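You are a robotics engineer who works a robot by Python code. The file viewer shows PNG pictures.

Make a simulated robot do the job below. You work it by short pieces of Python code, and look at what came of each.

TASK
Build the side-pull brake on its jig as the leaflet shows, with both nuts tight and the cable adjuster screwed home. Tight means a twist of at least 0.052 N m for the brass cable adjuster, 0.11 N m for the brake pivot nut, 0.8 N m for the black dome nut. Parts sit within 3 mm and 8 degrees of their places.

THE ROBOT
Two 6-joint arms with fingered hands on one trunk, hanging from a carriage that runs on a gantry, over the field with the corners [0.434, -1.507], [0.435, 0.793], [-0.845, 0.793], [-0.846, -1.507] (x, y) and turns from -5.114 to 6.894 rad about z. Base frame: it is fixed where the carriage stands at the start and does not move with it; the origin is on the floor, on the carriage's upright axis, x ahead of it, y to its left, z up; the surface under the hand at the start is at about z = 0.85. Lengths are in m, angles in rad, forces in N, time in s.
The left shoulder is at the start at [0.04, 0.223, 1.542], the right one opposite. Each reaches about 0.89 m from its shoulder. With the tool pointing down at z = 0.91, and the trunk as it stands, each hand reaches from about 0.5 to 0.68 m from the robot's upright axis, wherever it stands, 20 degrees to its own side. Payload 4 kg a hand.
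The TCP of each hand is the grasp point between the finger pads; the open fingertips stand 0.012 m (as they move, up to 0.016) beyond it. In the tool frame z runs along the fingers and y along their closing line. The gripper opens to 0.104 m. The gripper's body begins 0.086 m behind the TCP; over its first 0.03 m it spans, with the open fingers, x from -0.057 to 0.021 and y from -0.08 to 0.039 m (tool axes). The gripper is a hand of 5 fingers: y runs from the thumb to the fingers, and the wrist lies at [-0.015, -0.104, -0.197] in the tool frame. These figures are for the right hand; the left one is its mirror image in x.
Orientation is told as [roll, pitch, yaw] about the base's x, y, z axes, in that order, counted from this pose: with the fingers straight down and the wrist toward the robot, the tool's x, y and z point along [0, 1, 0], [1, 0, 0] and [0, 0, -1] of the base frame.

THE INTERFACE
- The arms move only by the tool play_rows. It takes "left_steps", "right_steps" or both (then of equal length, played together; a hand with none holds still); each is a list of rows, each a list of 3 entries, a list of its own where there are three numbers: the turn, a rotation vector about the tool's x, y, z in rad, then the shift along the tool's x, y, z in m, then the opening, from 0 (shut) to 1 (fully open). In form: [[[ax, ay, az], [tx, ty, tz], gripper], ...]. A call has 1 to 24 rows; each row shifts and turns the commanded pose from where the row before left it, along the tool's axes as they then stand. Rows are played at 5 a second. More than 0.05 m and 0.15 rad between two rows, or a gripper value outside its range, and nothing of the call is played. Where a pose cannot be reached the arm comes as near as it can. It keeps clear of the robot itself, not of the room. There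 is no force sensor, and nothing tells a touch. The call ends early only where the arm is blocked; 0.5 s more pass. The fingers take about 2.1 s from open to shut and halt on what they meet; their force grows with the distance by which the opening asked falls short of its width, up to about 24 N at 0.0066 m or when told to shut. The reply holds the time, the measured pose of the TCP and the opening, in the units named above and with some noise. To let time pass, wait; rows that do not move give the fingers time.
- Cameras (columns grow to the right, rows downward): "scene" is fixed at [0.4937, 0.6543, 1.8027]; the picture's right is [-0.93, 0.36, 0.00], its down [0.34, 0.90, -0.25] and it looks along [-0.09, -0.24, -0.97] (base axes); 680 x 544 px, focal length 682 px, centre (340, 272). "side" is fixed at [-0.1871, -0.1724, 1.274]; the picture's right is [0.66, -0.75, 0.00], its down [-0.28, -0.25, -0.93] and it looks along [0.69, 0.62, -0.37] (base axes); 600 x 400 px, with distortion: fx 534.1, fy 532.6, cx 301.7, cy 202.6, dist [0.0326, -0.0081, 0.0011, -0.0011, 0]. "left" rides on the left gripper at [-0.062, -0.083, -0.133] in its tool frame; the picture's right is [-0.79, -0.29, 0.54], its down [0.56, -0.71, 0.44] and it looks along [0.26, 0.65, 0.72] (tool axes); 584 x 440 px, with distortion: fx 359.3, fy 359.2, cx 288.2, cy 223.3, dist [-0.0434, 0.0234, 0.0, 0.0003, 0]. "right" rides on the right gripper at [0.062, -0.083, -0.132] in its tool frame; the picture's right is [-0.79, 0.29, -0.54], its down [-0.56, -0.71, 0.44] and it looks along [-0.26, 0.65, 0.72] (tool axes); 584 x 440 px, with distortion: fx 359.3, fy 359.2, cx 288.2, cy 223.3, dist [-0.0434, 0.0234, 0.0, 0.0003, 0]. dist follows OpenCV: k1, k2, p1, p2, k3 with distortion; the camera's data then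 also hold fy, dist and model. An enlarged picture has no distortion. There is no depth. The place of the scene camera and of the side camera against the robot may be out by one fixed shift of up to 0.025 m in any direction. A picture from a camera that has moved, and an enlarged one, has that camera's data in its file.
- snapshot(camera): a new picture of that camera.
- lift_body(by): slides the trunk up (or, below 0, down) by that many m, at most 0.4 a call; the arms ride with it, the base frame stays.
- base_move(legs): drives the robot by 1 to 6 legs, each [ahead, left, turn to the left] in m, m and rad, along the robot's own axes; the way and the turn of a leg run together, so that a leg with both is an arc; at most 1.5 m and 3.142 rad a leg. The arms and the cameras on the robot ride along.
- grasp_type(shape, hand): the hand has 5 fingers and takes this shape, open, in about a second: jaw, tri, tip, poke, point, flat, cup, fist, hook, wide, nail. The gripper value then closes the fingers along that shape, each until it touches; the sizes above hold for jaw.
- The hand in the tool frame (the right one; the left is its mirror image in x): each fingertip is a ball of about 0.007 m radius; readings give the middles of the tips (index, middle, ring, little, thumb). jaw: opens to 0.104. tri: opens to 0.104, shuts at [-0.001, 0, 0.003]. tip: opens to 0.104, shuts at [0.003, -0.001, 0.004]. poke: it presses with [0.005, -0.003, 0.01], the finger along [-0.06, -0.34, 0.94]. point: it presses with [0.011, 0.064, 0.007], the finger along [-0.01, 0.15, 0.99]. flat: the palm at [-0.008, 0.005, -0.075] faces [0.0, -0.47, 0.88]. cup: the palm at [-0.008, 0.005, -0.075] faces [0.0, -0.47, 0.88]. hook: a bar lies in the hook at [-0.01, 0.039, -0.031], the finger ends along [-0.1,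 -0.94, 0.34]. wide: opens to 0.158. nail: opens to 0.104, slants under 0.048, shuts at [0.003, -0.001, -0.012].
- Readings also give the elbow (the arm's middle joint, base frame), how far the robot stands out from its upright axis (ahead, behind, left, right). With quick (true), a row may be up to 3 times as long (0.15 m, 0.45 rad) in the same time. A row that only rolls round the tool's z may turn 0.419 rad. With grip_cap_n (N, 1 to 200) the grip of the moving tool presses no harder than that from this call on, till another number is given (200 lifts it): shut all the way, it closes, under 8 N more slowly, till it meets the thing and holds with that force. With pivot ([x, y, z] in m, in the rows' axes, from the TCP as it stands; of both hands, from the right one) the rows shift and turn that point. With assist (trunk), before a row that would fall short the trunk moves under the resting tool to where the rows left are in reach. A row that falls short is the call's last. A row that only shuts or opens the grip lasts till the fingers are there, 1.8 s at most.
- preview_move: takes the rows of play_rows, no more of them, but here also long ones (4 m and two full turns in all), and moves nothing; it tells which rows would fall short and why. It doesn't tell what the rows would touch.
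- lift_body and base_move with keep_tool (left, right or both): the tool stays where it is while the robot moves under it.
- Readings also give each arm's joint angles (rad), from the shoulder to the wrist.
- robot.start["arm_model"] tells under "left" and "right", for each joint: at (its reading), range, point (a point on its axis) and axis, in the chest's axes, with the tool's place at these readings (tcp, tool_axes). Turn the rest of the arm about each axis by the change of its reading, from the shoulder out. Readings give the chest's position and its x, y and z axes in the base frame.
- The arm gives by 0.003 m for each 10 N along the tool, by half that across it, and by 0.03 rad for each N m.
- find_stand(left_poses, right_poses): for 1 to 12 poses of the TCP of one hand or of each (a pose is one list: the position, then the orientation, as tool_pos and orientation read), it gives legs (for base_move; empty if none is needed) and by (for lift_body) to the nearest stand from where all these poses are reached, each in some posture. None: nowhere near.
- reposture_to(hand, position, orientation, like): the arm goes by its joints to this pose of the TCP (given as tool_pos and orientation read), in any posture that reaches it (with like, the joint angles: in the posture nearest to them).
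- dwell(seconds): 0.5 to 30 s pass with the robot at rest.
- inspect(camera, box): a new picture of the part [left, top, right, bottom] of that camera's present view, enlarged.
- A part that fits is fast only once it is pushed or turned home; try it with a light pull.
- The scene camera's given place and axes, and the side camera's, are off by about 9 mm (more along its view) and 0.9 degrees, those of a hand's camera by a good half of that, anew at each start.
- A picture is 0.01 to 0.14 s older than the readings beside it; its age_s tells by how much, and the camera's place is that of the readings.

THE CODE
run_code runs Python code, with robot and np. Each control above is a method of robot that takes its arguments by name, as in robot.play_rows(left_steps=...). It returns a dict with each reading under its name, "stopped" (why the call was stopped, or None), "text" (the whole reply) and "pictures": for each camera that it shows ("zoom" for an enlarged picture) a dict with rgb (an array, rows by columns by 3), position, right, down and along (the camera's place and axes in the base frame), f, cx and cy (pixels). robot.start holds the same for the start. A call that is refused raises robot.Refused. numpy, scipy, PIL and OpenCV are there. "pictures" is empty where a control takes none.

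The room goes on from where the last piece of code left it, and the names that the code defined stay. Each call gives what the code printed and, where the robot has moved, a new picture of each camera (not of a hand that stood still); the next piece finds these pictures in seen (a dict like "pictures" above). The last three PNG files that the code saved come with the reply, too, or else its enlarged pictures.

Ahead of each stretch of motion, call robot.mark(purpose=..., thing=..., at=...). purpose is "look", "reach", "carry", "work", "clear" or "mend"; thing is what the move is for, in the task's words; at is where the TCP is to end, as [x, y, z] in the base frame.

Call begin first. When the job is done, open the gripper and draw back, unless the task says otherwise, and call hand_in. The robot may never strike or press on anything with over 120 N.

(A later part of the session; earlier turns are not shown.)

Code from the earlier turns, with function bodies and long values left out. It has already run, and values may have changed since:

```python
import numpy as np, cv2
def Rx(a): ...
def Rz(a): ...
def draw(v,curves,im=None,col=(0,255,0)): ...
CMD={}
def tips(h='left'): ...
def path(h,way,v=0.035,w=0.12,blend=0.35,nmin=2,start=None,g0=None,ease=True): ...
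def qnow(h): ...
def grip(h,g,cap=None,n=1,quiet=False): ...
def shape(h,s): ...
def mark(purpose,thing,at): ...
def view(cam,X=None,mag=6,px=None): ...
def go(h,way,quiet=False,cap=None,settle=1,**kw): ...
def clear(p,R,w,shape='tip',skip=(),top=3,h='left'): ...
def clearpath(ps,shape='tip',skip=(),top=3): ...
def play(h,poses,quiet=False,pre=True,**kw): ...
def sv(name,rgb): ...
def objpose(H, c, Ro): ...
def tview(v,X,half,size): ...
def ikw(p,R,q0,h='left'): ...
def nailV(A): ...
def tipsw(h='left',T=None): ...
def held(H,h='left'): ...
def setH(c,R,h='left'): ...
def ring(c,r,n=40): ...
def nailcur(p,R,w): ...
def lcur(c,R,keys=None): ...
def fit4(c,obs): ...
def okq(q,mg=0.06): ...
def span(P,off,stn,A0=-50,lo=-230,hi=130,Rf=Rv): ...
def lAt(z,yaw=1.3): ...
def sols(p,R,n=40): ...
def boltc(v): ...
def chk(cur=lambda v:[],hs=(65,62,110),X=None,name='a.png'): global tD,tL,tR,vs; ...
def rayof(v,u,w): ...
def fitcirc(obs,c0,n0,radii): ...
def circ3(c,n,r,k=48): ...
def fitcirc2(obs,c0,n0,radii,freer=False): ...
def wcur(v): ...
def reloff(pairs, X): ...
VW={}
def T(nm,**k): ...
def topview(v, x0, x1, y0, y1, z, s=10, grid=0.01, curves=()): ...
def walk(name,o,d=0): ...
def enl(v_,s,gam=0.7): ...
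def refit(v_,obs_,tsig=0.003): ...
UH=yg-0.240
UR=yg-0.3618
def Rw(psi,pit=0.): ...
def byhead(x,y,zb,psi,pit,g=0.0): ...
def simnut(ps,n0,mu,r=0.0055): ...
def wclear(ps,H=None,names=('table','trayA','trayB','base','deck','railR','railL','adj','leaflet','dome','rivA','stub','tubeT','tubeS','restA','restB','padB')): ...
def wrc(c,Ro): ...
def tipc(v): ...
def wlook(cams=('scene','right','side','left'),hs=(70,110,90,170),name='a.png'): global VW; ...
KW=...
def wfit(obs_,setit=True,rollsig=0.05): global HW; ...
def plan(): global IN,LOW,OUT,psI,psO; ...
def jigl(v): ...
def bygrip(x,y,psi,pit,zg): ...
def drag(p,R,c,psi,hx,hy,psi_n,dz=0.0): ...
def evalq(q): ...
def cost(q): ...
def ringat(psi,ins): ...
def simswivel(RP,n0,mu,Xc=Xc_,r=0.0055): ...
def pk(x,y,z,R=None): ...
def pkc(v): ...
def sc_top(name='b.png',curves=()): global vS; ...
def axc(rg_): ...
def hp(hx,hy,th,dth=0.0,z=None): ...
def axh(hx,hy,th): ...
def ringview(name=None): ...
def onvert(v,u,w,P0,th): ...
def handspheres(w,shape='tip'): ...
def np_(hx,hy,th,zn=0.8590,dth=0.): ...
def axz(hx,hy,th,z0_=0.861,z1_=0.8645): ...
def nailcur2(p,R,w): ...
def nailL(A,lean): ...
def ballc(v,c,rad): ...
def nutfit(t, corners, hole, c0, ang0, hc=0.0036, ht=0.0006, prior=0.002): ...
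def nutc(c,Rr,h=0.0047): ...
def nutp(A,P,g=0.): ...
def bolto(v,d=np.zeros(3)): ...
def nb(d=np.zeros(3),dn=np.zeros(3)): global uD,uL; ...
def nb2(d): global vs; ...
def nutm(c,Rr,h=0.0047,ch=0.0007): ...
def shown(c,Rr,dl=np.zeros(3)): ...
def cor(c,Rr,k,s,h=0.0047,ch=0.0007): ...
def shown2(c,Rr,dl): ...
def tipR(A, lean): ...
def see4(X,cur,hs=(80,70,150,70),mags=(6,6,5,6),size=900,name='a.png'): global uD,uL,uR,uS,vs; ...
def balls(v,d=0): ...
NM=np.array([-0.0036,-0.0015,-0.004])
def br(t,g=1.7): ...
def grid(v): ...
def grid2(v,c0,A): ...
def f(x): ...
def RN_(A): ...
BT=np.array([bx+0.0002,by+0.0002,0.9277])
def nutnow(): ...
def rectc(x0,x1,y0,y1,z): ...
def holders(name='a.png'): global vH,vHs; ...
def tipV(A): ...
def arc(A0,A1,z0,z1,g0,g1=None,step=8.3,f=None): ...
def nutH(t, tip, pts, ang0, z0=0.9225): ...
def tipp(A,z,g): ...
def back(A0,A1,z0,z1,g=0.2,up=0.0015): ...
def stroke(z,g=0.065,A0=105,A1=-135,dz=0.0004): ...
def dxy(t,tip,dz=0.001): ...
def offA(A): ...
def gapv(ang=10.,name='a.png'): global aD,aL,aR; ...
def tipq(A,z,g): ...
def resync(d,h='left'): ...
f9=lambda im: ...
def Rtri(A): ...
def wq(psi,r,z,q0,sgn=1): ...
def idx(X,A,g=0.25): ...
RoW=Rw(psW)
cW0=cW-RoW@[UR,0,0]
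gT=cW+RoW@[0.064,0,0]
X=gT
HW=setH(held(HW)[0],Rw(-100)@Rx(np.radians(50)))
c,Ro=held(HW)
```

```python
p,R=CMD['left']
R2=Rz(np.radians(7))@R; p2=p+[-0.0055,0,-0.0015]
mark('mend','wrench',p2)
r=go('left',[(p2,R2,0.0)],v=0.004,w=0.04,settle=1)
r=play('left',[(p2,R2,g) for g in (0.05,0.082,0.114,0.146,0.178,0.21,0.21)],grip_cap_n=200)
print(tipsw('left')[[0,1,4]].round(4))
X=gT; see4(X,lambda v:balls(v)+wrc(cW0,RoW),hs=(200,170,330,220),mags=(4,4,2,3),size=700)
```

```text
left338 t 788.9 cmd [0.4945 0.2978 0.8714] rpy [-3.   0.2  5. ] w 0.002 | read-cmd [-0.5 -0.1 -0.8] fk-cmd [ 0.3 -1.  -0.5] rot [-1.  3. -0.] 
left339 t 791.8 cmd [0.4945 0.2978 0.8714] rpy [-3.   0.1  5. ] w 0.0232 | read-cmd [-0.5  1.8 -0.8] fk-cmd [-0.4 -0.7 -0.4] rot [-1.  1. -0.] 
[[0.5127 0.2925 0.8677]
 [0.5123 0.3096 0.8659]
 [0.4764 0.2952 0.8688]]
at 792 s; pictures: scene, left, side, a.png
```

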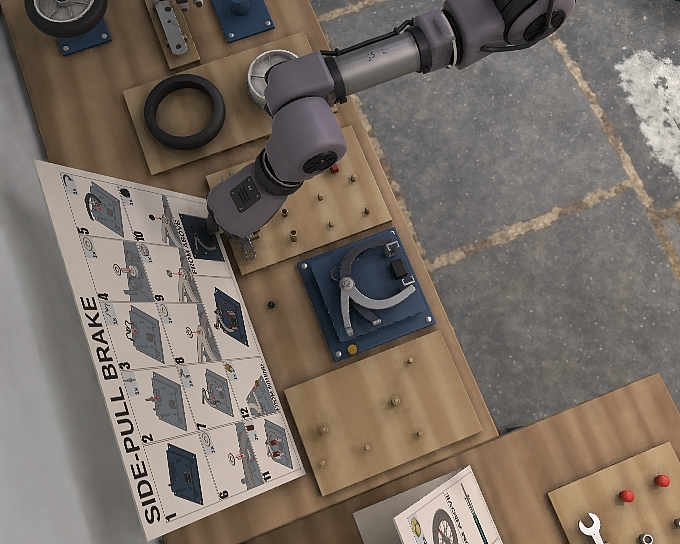

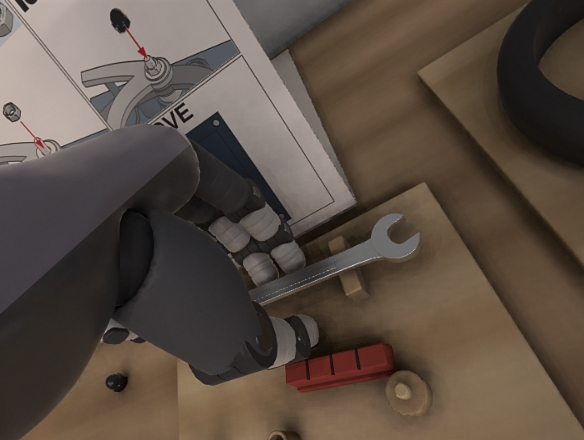

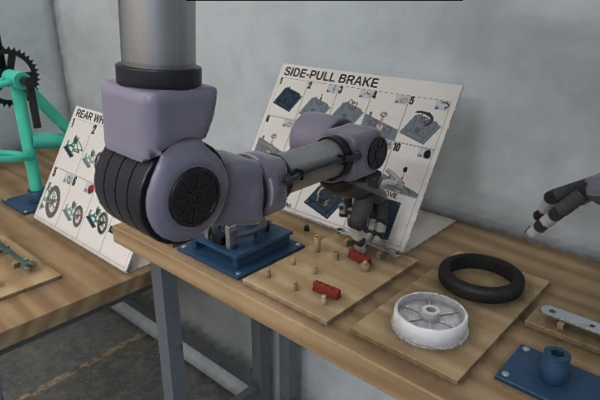

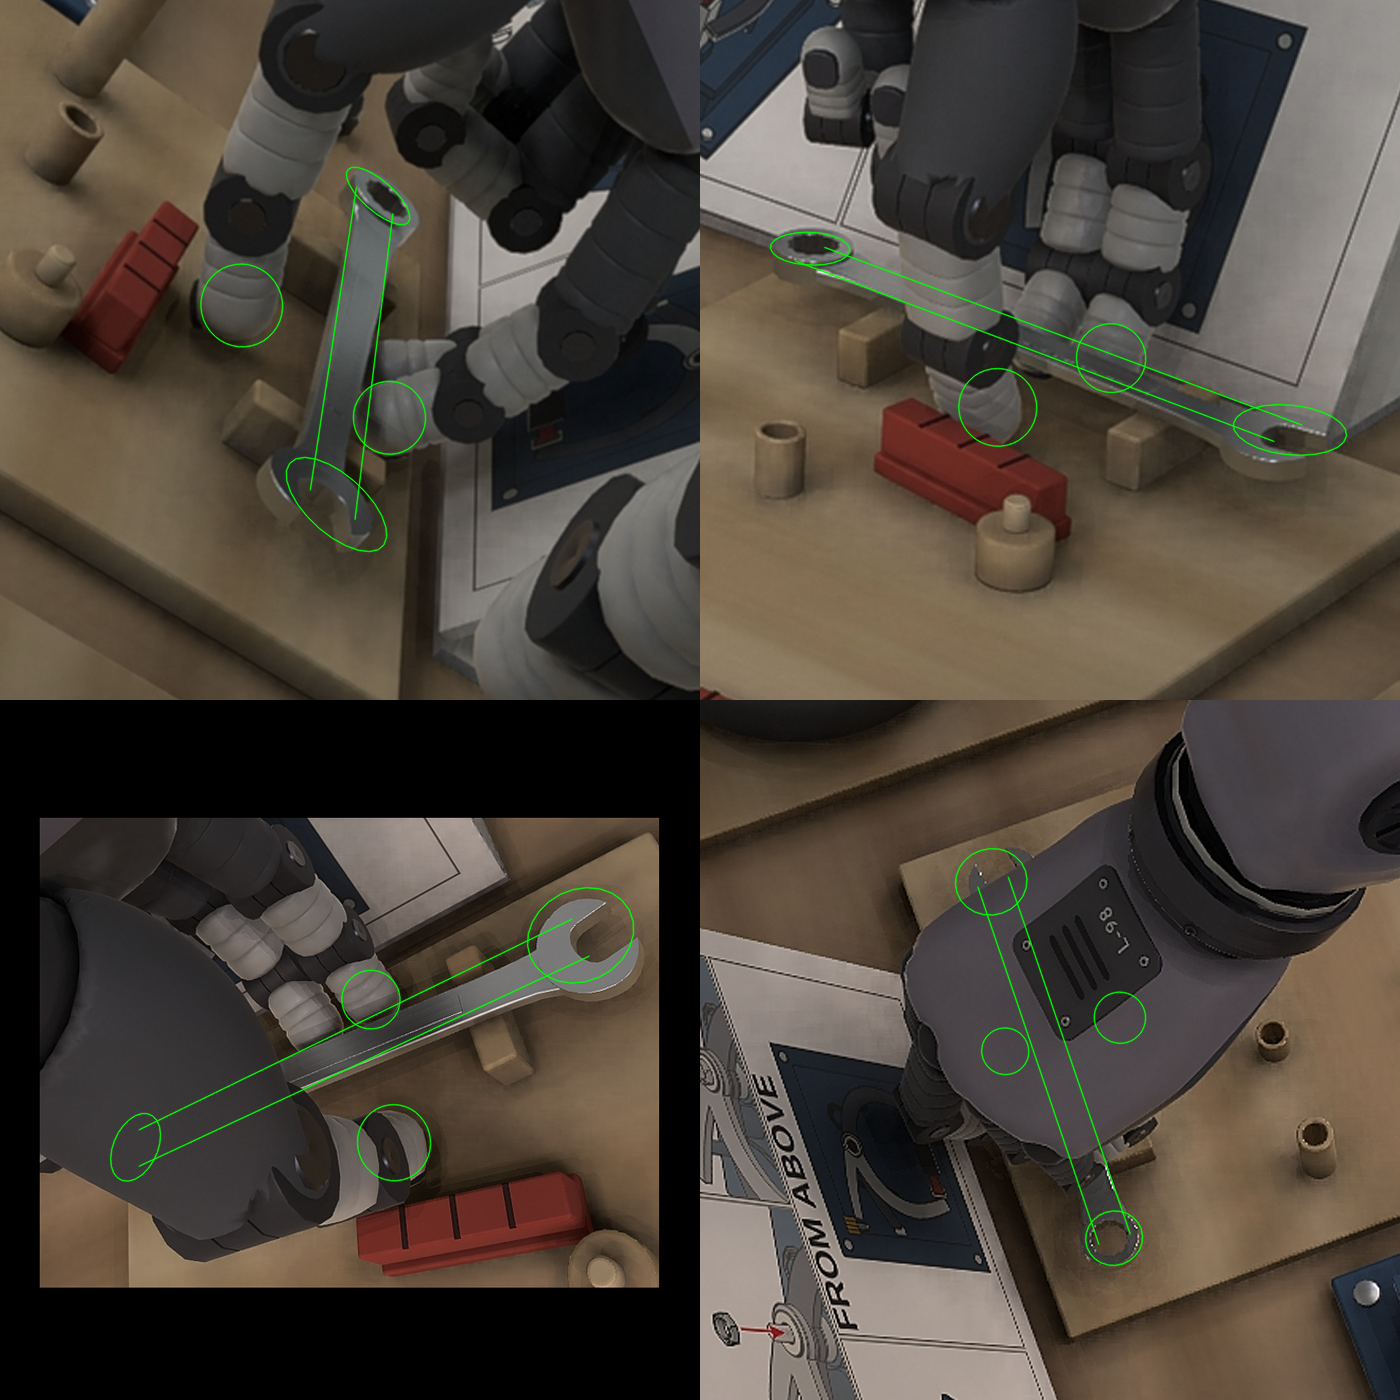

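```python
HW=setH(cW0+[-0.0012,0,0],Rw(-93.5))
wlook(hs=(70,110,70,170))
RNw=nailV(-3.5)
for X in ([0.485,0.30,0.905],[0.483,0.30,0.91],[0.487,0.30,0.915]):
    print(X,clear(np.array(X),RNw,0.104,'nail',top=3))
print(RNw, NM)
```

```text
[0.485, 0.3, 0.905] [(2.5, 'index', 'leaflet'), (40.3, 'thumb', 'pegS'), (43.4, 'thumb', 'tubeS')]
[0.483, 0.3, 0.91] [(6.7, 'index', 'leaflet'), (45.2, 'thumb', 'pegS'), (48.3, 'thumb', 'tubeS')]
[0.487, 0.3, 0.915] [(5.7, 'index', 'leaflet'), (49.0, 'thumb', 'pegS'), (52.1, 'thumb', 'padB')]
[[-0.1262  0.992   0.    ]
 [ 0.992   0.1262  0.    ]
 [ 0.      0.     -1.    ]] [-0.0036 -0.0015 -0.004 ]
at 792 s; pictures: a.png
```

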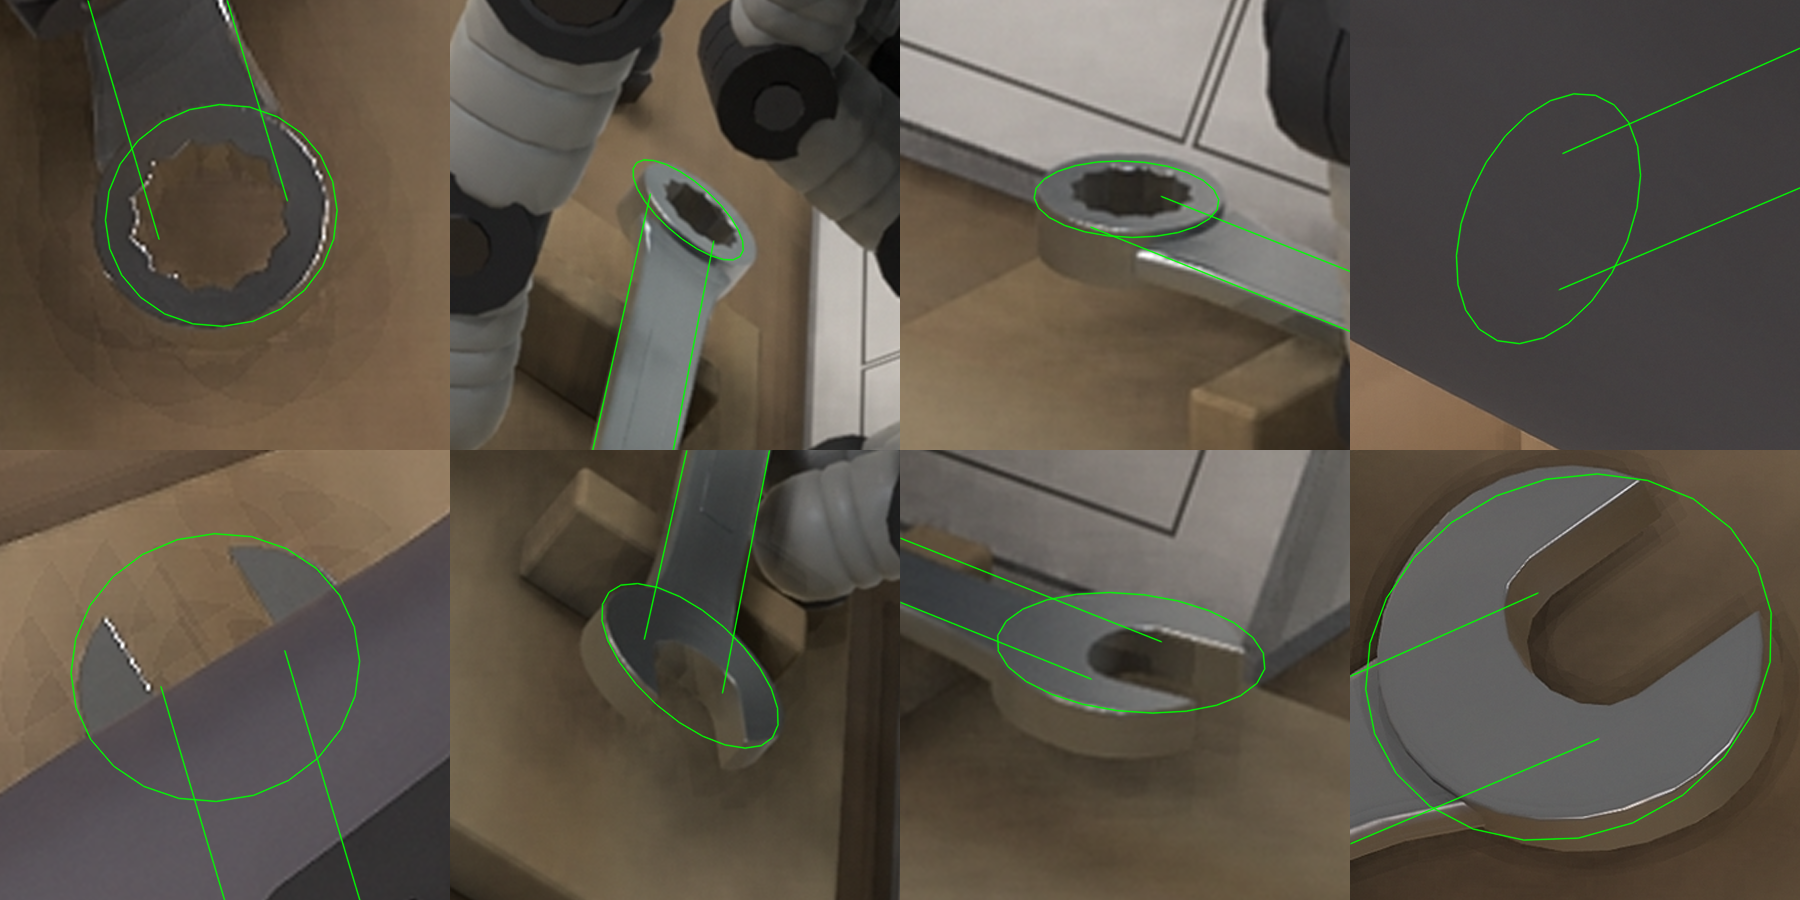

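```python
psW=-93.9; cW=np.array([0.5028,0.3627,0.872]); RoW=Rw(psW); cW0=cW-RoW@[UR,0,0]
gN=cW+RoW@[0.0628,0,0]
RNw=nailV(psW+90)
NW=np.array([-0.0036,-0.0015,-0.0067])
pN=gN-RNw@NW
p,R=CMD['left']
w=[(p+[0.002,0,0.004],R,0.22),(p+[0.002,0,0.02],R,0.22),(np.array([0.480,0.302,0.912]),RNw,0.4)]
mark('mend','wrench',pN)
r=go('left',w,v=0.018,settle=0)
r=shape('left','nail')
r=grip('left',0.2,cap=200)
w=[(pN+[0,0,0.016],RNw,0.2),(pN+[0,0,0.006],RNw,0.17)]
print(clearpath(path('left',w+[(pN,RNw,0.14)]),'nail',skip=('wrench',),top=4))
r=go('left',w,v=0.018)
print(tipsw('left')[[0,4]].round(4))
X=gN; see4(X,lambda v:balls(v)+wrc(cW0,RoW),hs=(130,110,200,220),mags=(6,6,3,3),size=700)
```

```text
left340 t 793.3 cmd [0.48  0.302 0.912] rpy [-0.1 -0.5  7. ] w 0.0395 | read-cmd [-1.  -0.4 -1.3] fk-cmd [-0.1 -1.6 -0.8] rot [-0. -8.  3.] 
left342 t 796.6 cmd [0.48  0.302 0.912] rpy [-0.1 -0.5  7. ] w 0.0206 | read-cmd [-0.8 -0.3 -1.4] fk-cmd [-0.1 -1.6 -0.8] rot [-0. -8.  3.] 
[(2.2, 'thumb', 'padB', 3), (6.3, 'index', 'leaflet', 3), (10.3, 'thumb', 'trayA', 3), (11.5, 'index', 'trayA', 3)]
left343 t 798.0 cmd [0.4996 0.3038 0.8713] rpy [-0.1 -0.5  7. ] w 0.0179 | read-cmd [-0.6  1.2 -0.3] fk-cmd [ 0.3 -1.3 -0.2] rot [-0. -8.  3.] 
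[[0.5153 0.2989 0.8835]
 [0.4832 0.3005 0.8845]]
at 798 s; pictures: scene, left, side, a.png
```

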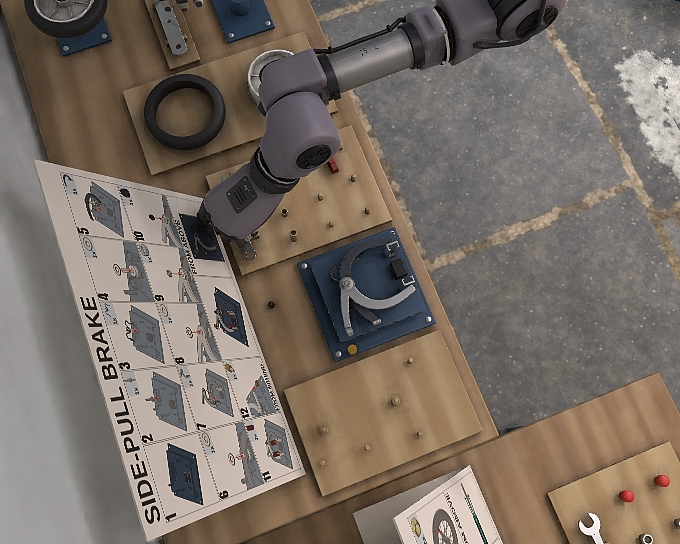

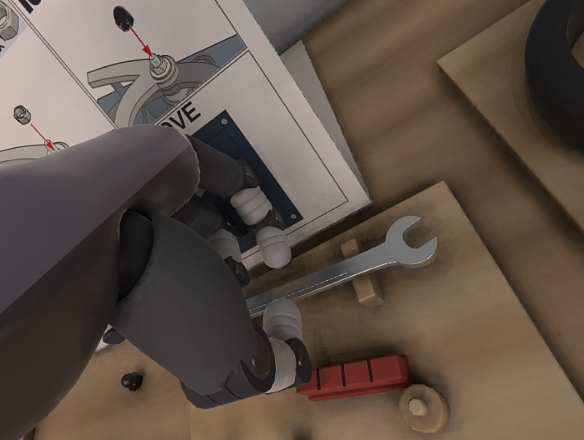

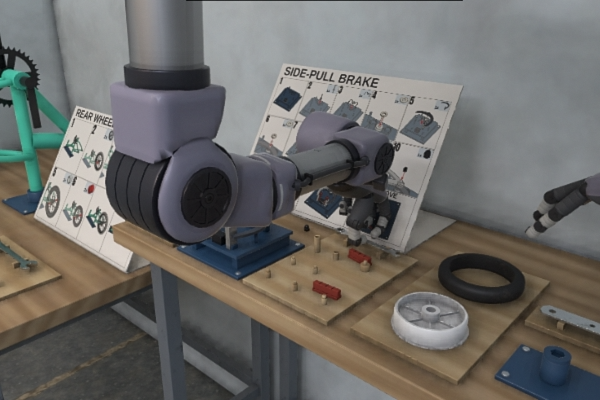

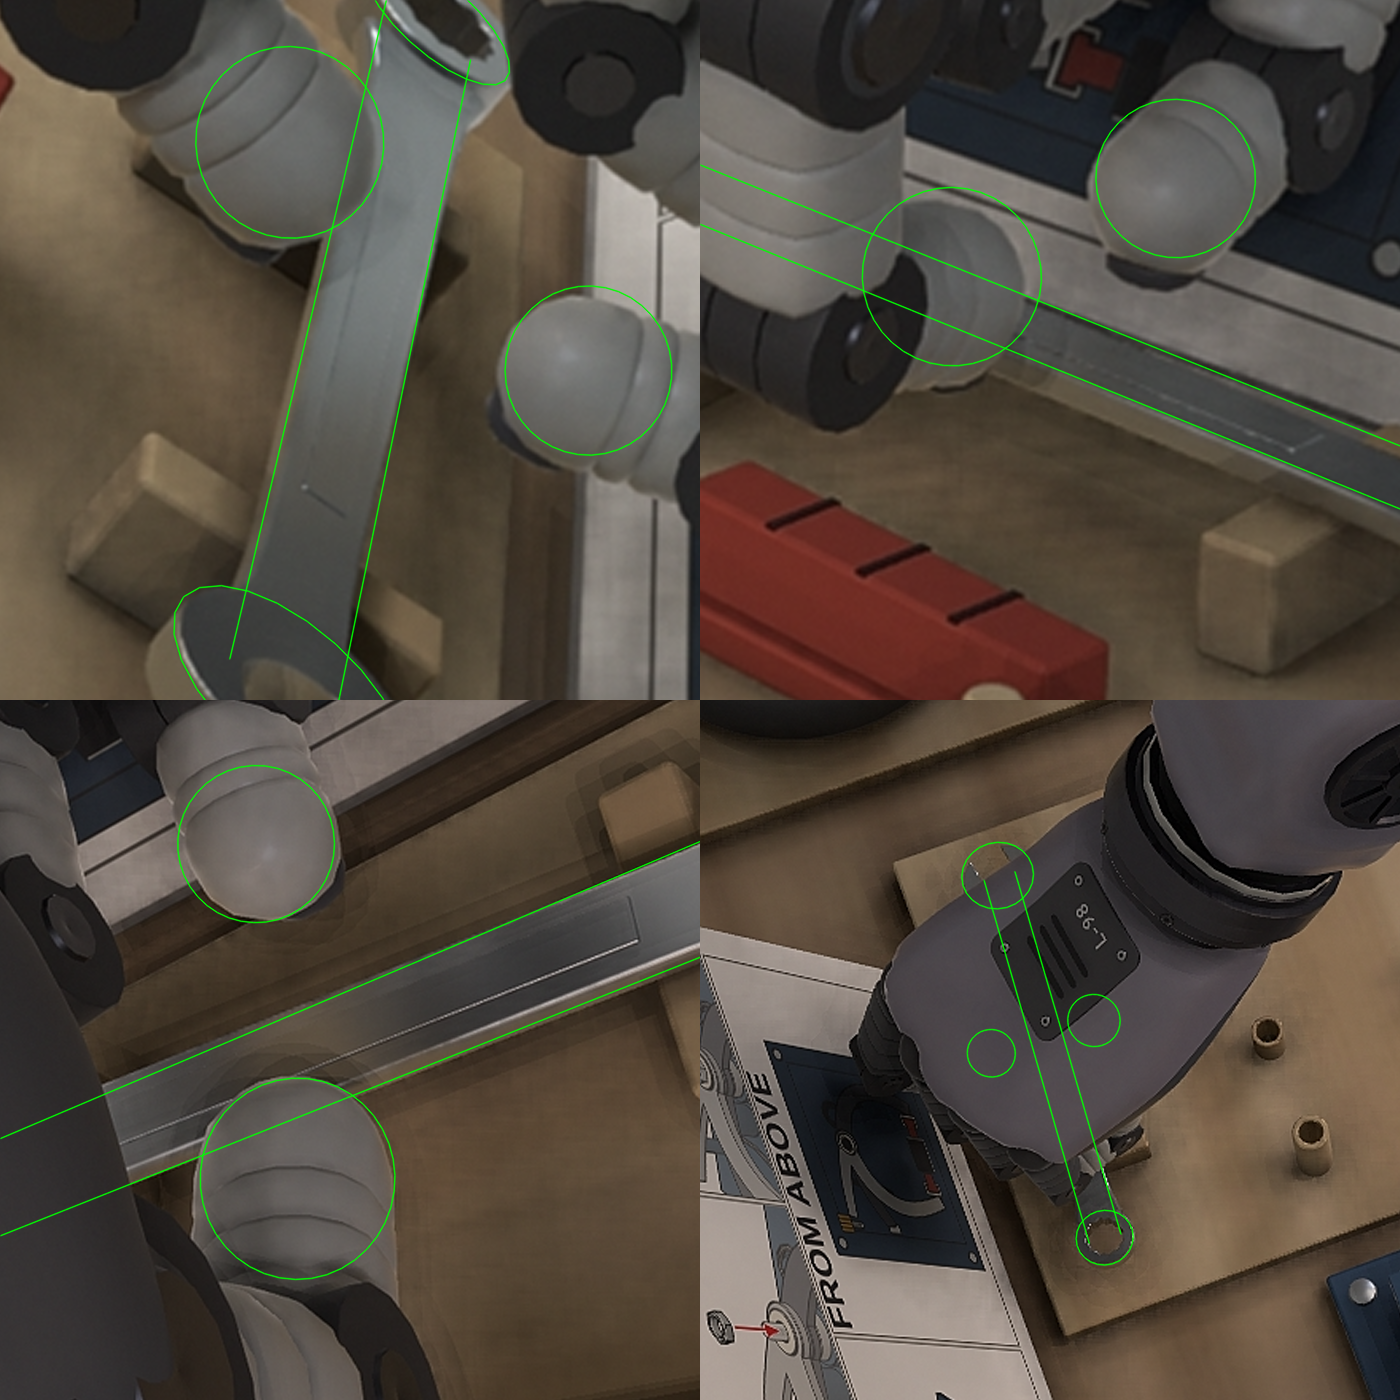

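```python
r=go('left',[(pN+[-0.0003,0,0.0002],RNw,0.135)],v=0.004)
r=grip('left',0.0,cap=7,n=2)
print(tipsw('left')[[0,4]].round(4),tips('left')[[0,4]].round(4))
X=gN; see4(X,lambda v:balls(v)+wrc(cW0,RoW),hs=(130,110,200,220),mags=(6,6,3,3),size=700)
```

```text
left344 t 799.4 cmd [0.4993 0.3038 0.8655] rpy [-0.1 -0.5  7. ] w 0.0135 | read-cmd [-0.2  0.9 -1.3] fk-cmd [ 0.3 -1.  -0.3] rot [-0. -8.  3.] 
left345 t 800.9 cmd [0.4993 0.3038 0.8655] rpy [-0.1 -0.5  7. ] w 0.006 | read-cmd [-0.6  0.  -0.4] fk-cmd [ 0.1 -0.9 -0.2] rot [-0. -8.  3.] 
[[0.5075 0.2977 0.8778]
 [0.4885 0.3014 0.8791]] [[-0.007   0.0074 -0.0123]
 [-0.0011 -0.011  -0.0136]]
at 801 s; pictures: scene, left, side, a.png
```

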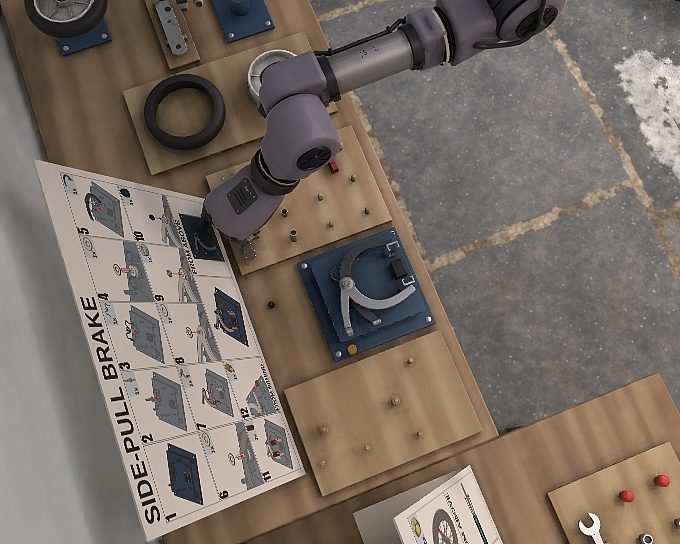

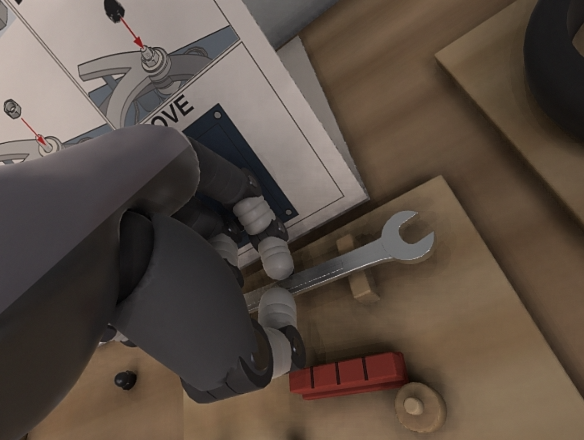

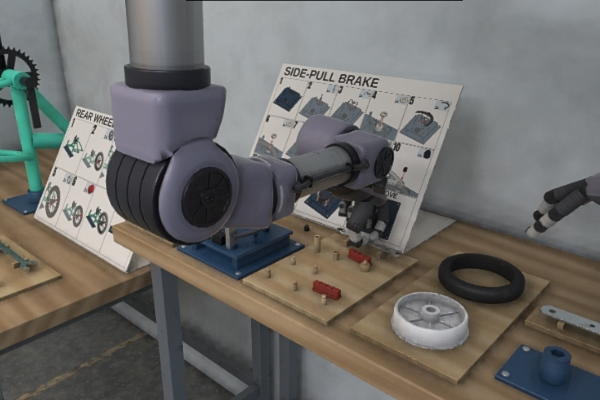

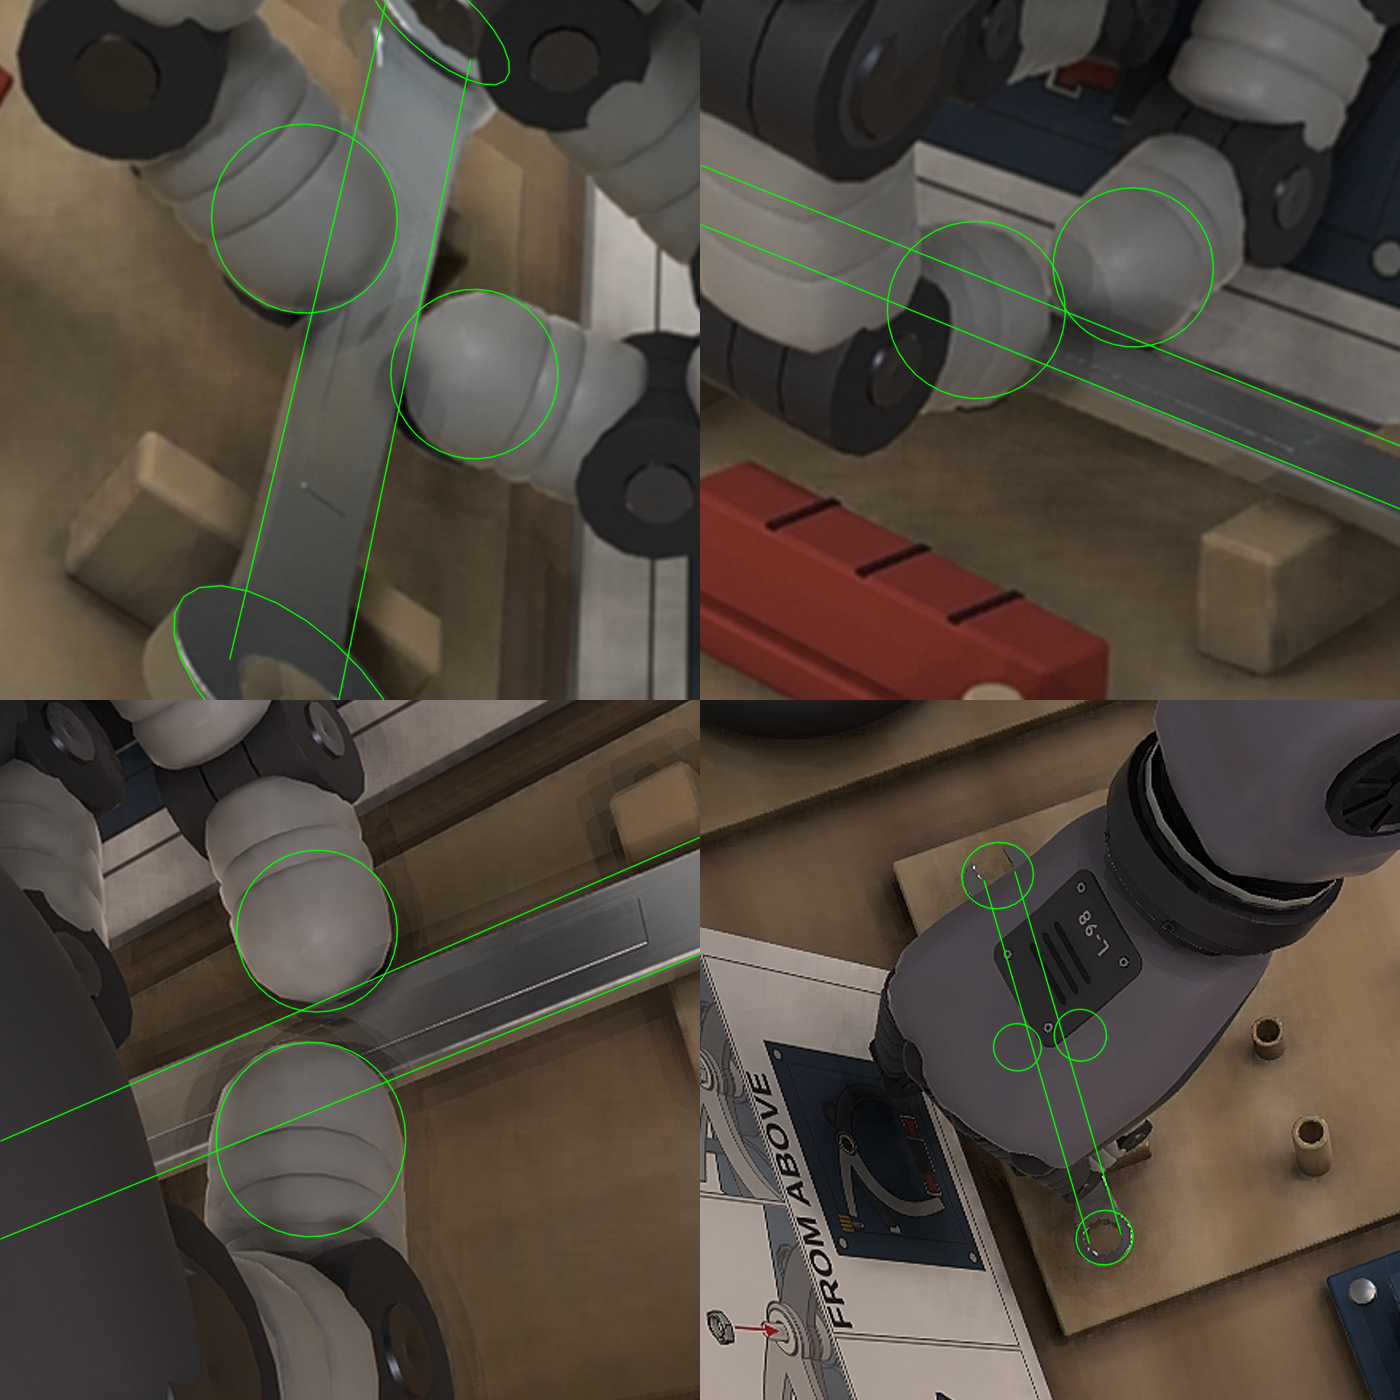

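```python
HW=setH(cW0+[-0.0004,0,0],Rw(-93.6))
p,R=CMD['left']
mark('carry','wrench',[0.455,0.48,0.94])
r=go('left',[(p+[0,0,0.013],R,0.0)],v=0.005)
print(tips('left')[[0,4]].round(4))
wlook(hs=(70,110,70,170))
```

```text
left346 t 802.4 cmd [0.4993 0.3038 0.8785] rpy [-0.1 -0.5  7. ] w 0.0053 | read-cmd [-1.9  0.1 -1.9] fk-cmd [-0.7 -1.2 -0.8] rot [-0. -8.  3.] 
[[-0.007   0.0074 -0.0123]
 [-0.0017 -0.011  -0.0135]]
at 802 s; pictures: scene, left, side, a.png
```

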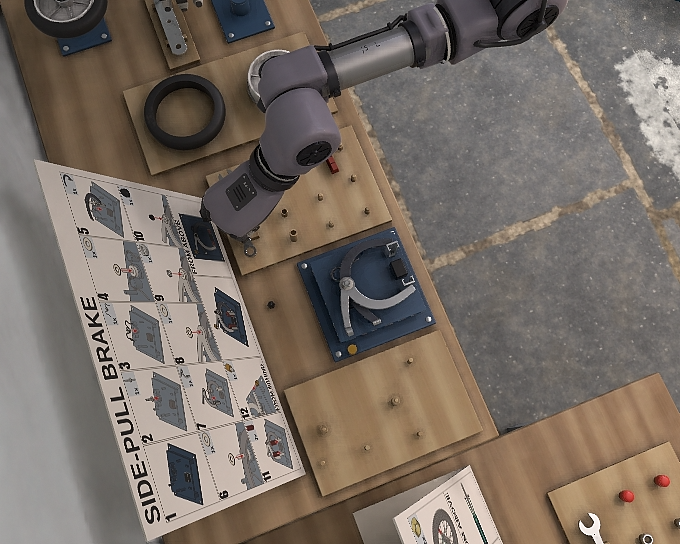

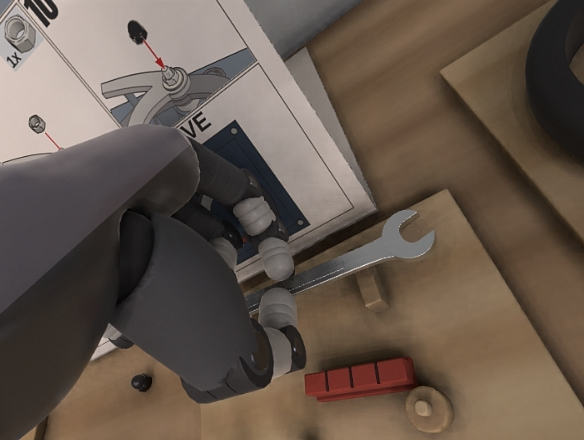

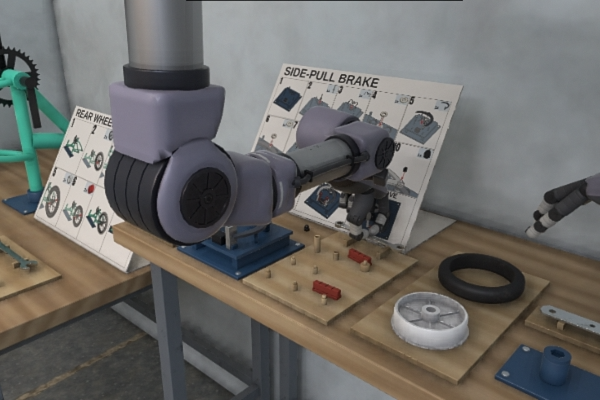

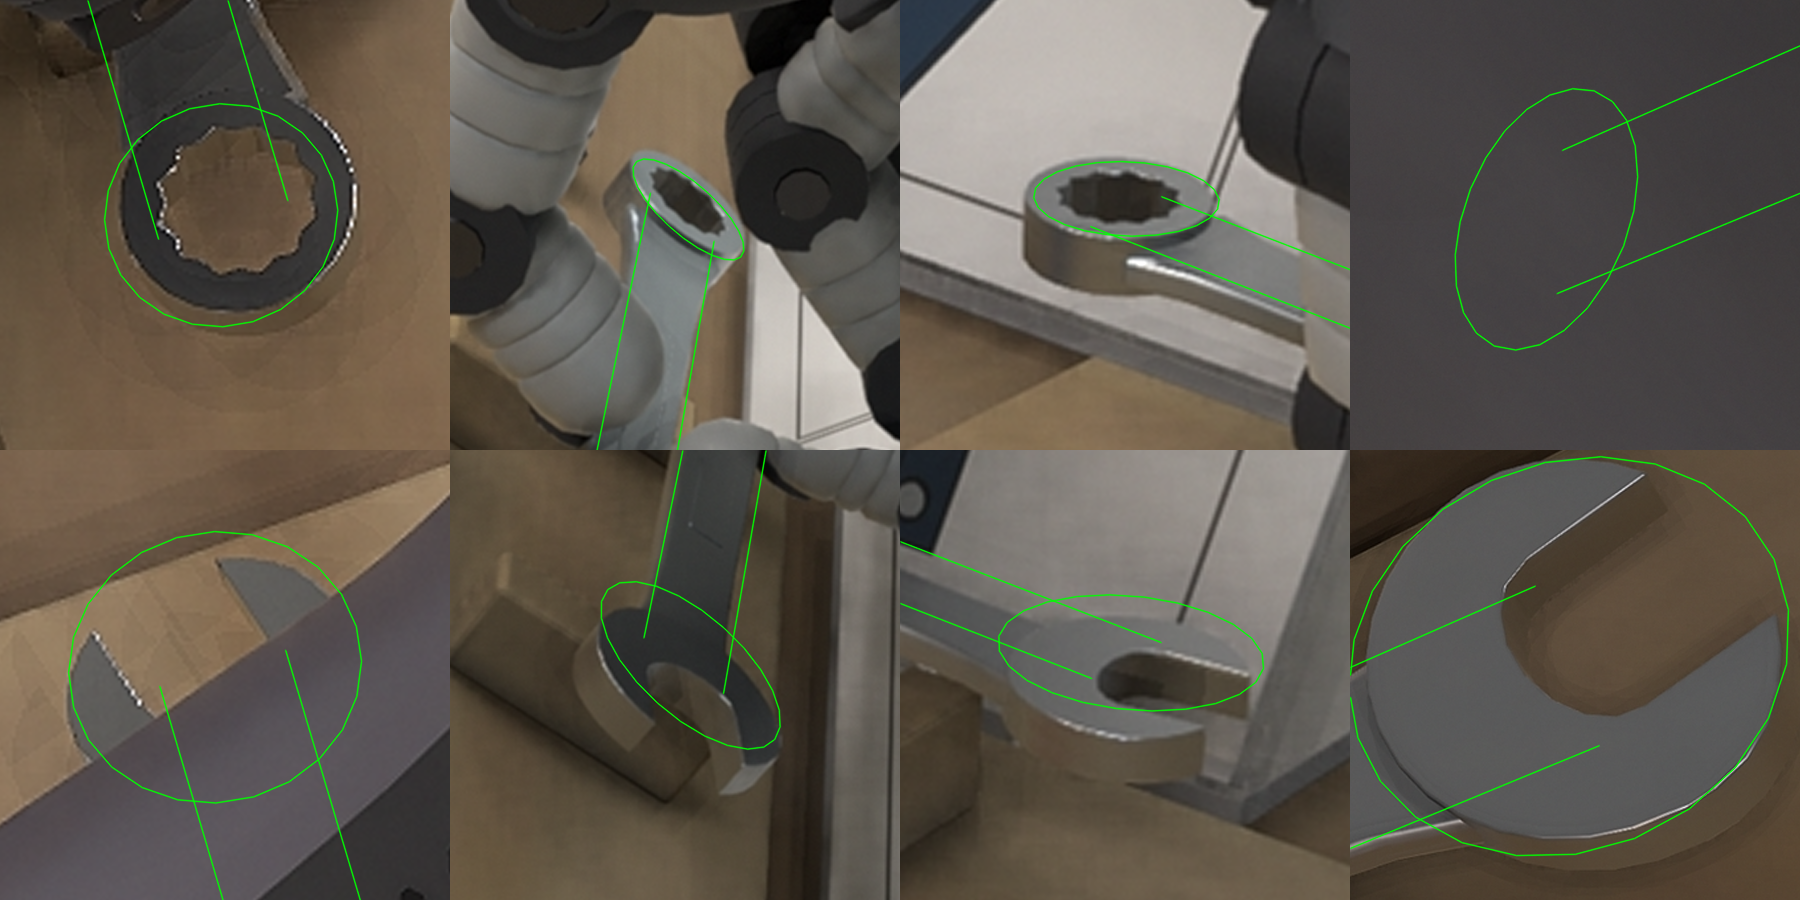

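```python
wfit([(VW['r','scene'],238,199,'ring'),(VW['r','side'],218,197,'ring'),(VW['r','right'],237,203,'ring'),(VW['o','side'],236,226,'head'),(VW['o','right'],236,233,'head'),(VW['o','scene'],205,243,'head')])
RC=np.array([UR,0,0])
def wp(psi,zr,d=(0,0),pit=0.,roll=0.):
    Ro=Rw(psi,pit)@Rx(np.radians(roll)); c=np.array([BT[0]+d[0],BT[1]+d[1],zr])-Ro@RC
    p,R=objpose(HW,c,Ro); return (p,R,0.0)
q=qnow('left')
for psi in (-90,-60,-30,0,17,32,47):
    p,R,g=wp(psi,0.921); q=ikw(p,R,q); print(psi,np.round(q,2),okq(q),clear(p,R,0.005,'nail',skip=('wrench','ring'),top=2))
q=qnow('left')
for psi in (-110,-125,-135,-145,-155):
    p,R,g=wp(psi,0.921); q=ikw(p,R,q); print(psi,np.round(q,2),okq(q),clear(p,R,0.005,'nail',skip=('wrench','ring'),top=2))
```

```text
res [-0.3  0.7  0.  -0.1 -0.4 -0.4 -0.  -0.1 -0.1  0.5  0.  -0.6] shift mm [-0.1  0.1 -0.7] rot deg [0.  1.4 0.9]
head [0.4957 0.2412 0.8825] ring [0.5013 0.3628 0.8855] grip [0.4991 0.3156 0.8843] pitch 1.4 psi -92.7
HW [ 0.0117  0.0012 -0.0058]
-90 [-0.53  0.47  2.01  0.16 -0.84  0.46] True [(21.9, 'thumb', 'dk3'), (21.9, 'thumb', 'dk4')]
-60 [-0.35  0.25  1.91 -0.23 -1.09  0.88] True [(34.6, 'thumb', 'bigR'), (35.7, 'thumb', 'deck')]
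-30 [-0.16  0.16  1.75 -0.44 -1.35  1.29] True [(37.7, 'little', 'bolt'), (37.7, 'thumb', 'deck')]
0 [ 0.02  0.18  1.55 -0.46 -1.64  1.7 ] True [(37.7, 'little', 'bolt'), (38.1, 'ring', 'bolt')]
17 [ 0.11  0.21  1.44 -0.4  -1.78  1.93] True [(26.3, 'index', 'eye'), (28.3, 'index', 'lev')]
32 [ 0.18  0.25  1.35 -0.3  -1.9   2.15] True [(12.6, 'index', 'eye'), (15.6, 'index', 'lev')]
47 [ 0.23  0.3   1.28 -0.16 -1.99  2.37] False [(3.7, 'index', 'eye'), (7.7, 'index', 'lev')]
-110 [-0.62  0.69  2.03  0.5  -0.68  0.13] True [(12.6, 'thumb', 'dk4'), (12.8, 'thumb', 'dk3')]
-125 [-0.67  0.86  2.02  0.83 -0.59 -0.2 ] True [(5.9, 'thumb', 'hD'), (10.1, 'thumb', 'dk5')]
-135 [-0.68  0.97  2.    1.1  -0.57 -0.48] True [(3.4, 'thumb', 'hD'), (11.3, 'thumb', 'dk5')]
-145 [-0.67  1.05  1.95  1.36 -0.6  -0.78] True [(3.3, 'thumb', 'hD'), (11.3, 'index', 'dk5')]
-155 [-0.62  1.09  1.89  1.56 -0.71 -1.07] True [(4.0, 'thumb', 'hD'), (8.9, 'index', 'hD')]
at 802 s; pictures: none, as the robot has not moved
```

```python
c,Ro=held(HW); r0=c+Ro@RC
def wat(X,psi,pit=0.):
    Ro=Rw(psi,pit); p,R=objpose(HW,np.asarray(X)-Ro@RC,Ro); return (p,R,0.0)
w=[wat(r0+[-0.004,0.002,0.025],-92,1),wat([0.462,0.40,0.936],-70),wat([0.415,0.448,0.941],-20),wat([BT[0]+0.002,BT[1]-0.001,0.938],12),wp(17,0.9330)]
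ps=path('left',w,v=0.025,w=0.09); print(len(ps),clearpath(ps,'nail',skip=('wrench','ring'),top=3),wclear(ps,names=('leaflet','hD','hub','bolt','eye','tubeT','restB','adj')))
v=view('scene',BT,6); im=topview(v,BT[0]-0.012,BT[0]+0.012,BT[1]-0.012,BT[1]+0.012,0.9238,35,curves=nutm(np.array([BT[0],BT[1],0.9218]),Rz(np.radians(-13)))[:1]); sv('a.png',im)
```

```text
25 [(20.6, 'index', 'leaflet', 0), (23.9, 'thumb', 'padB', 0), (30.3, 'index', 'restA', 0)] [(4.0, 'bolt', 24), (14.8, 'hub', 24), (21.0, 'restB', 0), (37.6, 'leaflet', 15), (44.9, 'eye', 24), (50.8, 'tubeT', 3)]
at 802 s; pictures: a.png
```

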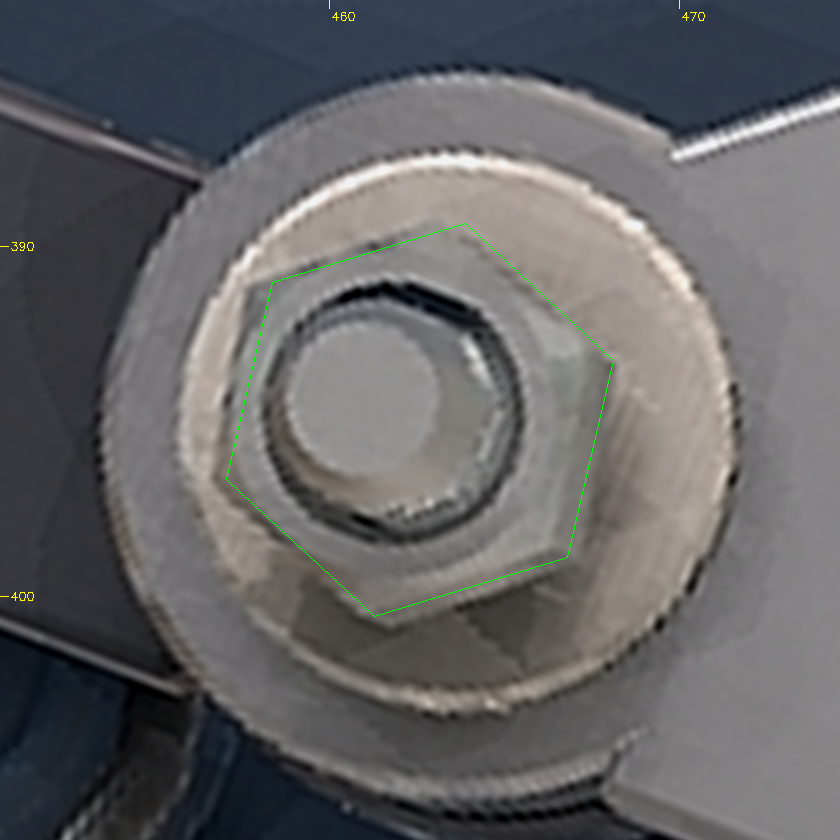

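```python
w[-1]=wp(18,0.9330)
mark('carry','wrench',w[-1][0])
r=go('left',w,v=0.025,w=0.09,settle=2)
print(tips('left')[[0,4]].round(4))
def ringc(c,Ro):
    t=np.linspace(0,2*np.pi,49); k=np.arange(25); rr=np.where(k%2==0,0.0059,0.0053)
    star=lambda z:np.array([c+Ro@[UR+a*np.cos(i*np.pi/12),a*np.sin(i*np.pi/12),z] for i,a in zip(k,rr)])
    cir=lambda z:np.array([c+Ro@[UR+0.0085*np.cos(a),0.0085*np.sin(a),z] for a in t])
    return [star(0.0027),cir(0.0027),cir(-0.0027)]
NUT={'z':0.9218,'a':-12.}
def rlook(name='a.png',size=600,nut=True):
    global bR,bD,bS
    c,Ro=held(HW); X=(c+Ro@RC+np.array([BT[0],BT[1],NUT['z']]))/2
    bR,bD,bS=[tview(view(cm,X,6),X,h_,size) for cm,h_ in (('right',62),('side',58),('scene',62))]
    cur=lambda v:ringc(c,Ro)+([ring(BT,0.0021)]+nutm(np.array([BT[0],BT[1],NUT['z']]),Rz(np.radians(NUT['a'])),ch=0.00055)[:2] if nut else [])
    sv(name,np.vstack([np.hstack([br(t,1.4)['rgb'] if isinstance(br(t,1.4),dict) else br(t,1.4) for t in (bR,bD,bS)]),np.hstack([draw(br(t,1.4),cur(t)) for t in (bR,bD,bS)])]))
rlook(); wlook(name='b.png')
```

```text
left348 t 808.2 cmd [0.451  0.4816 0.9275] rpy [ -1.4   0.3 117.5] w 0.0048 | read-cmd [-1.3  0.3 -1.1] fk-cmd [-0.3 -2.  -0.5] rot [-0. -1.  0.] 
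[[-0.007   0.0074 -0.0123]
 [ 0.0003 -0.011  -0.0132]]
at 808 s; pictures: scene, left, side, a.png, b.png
```

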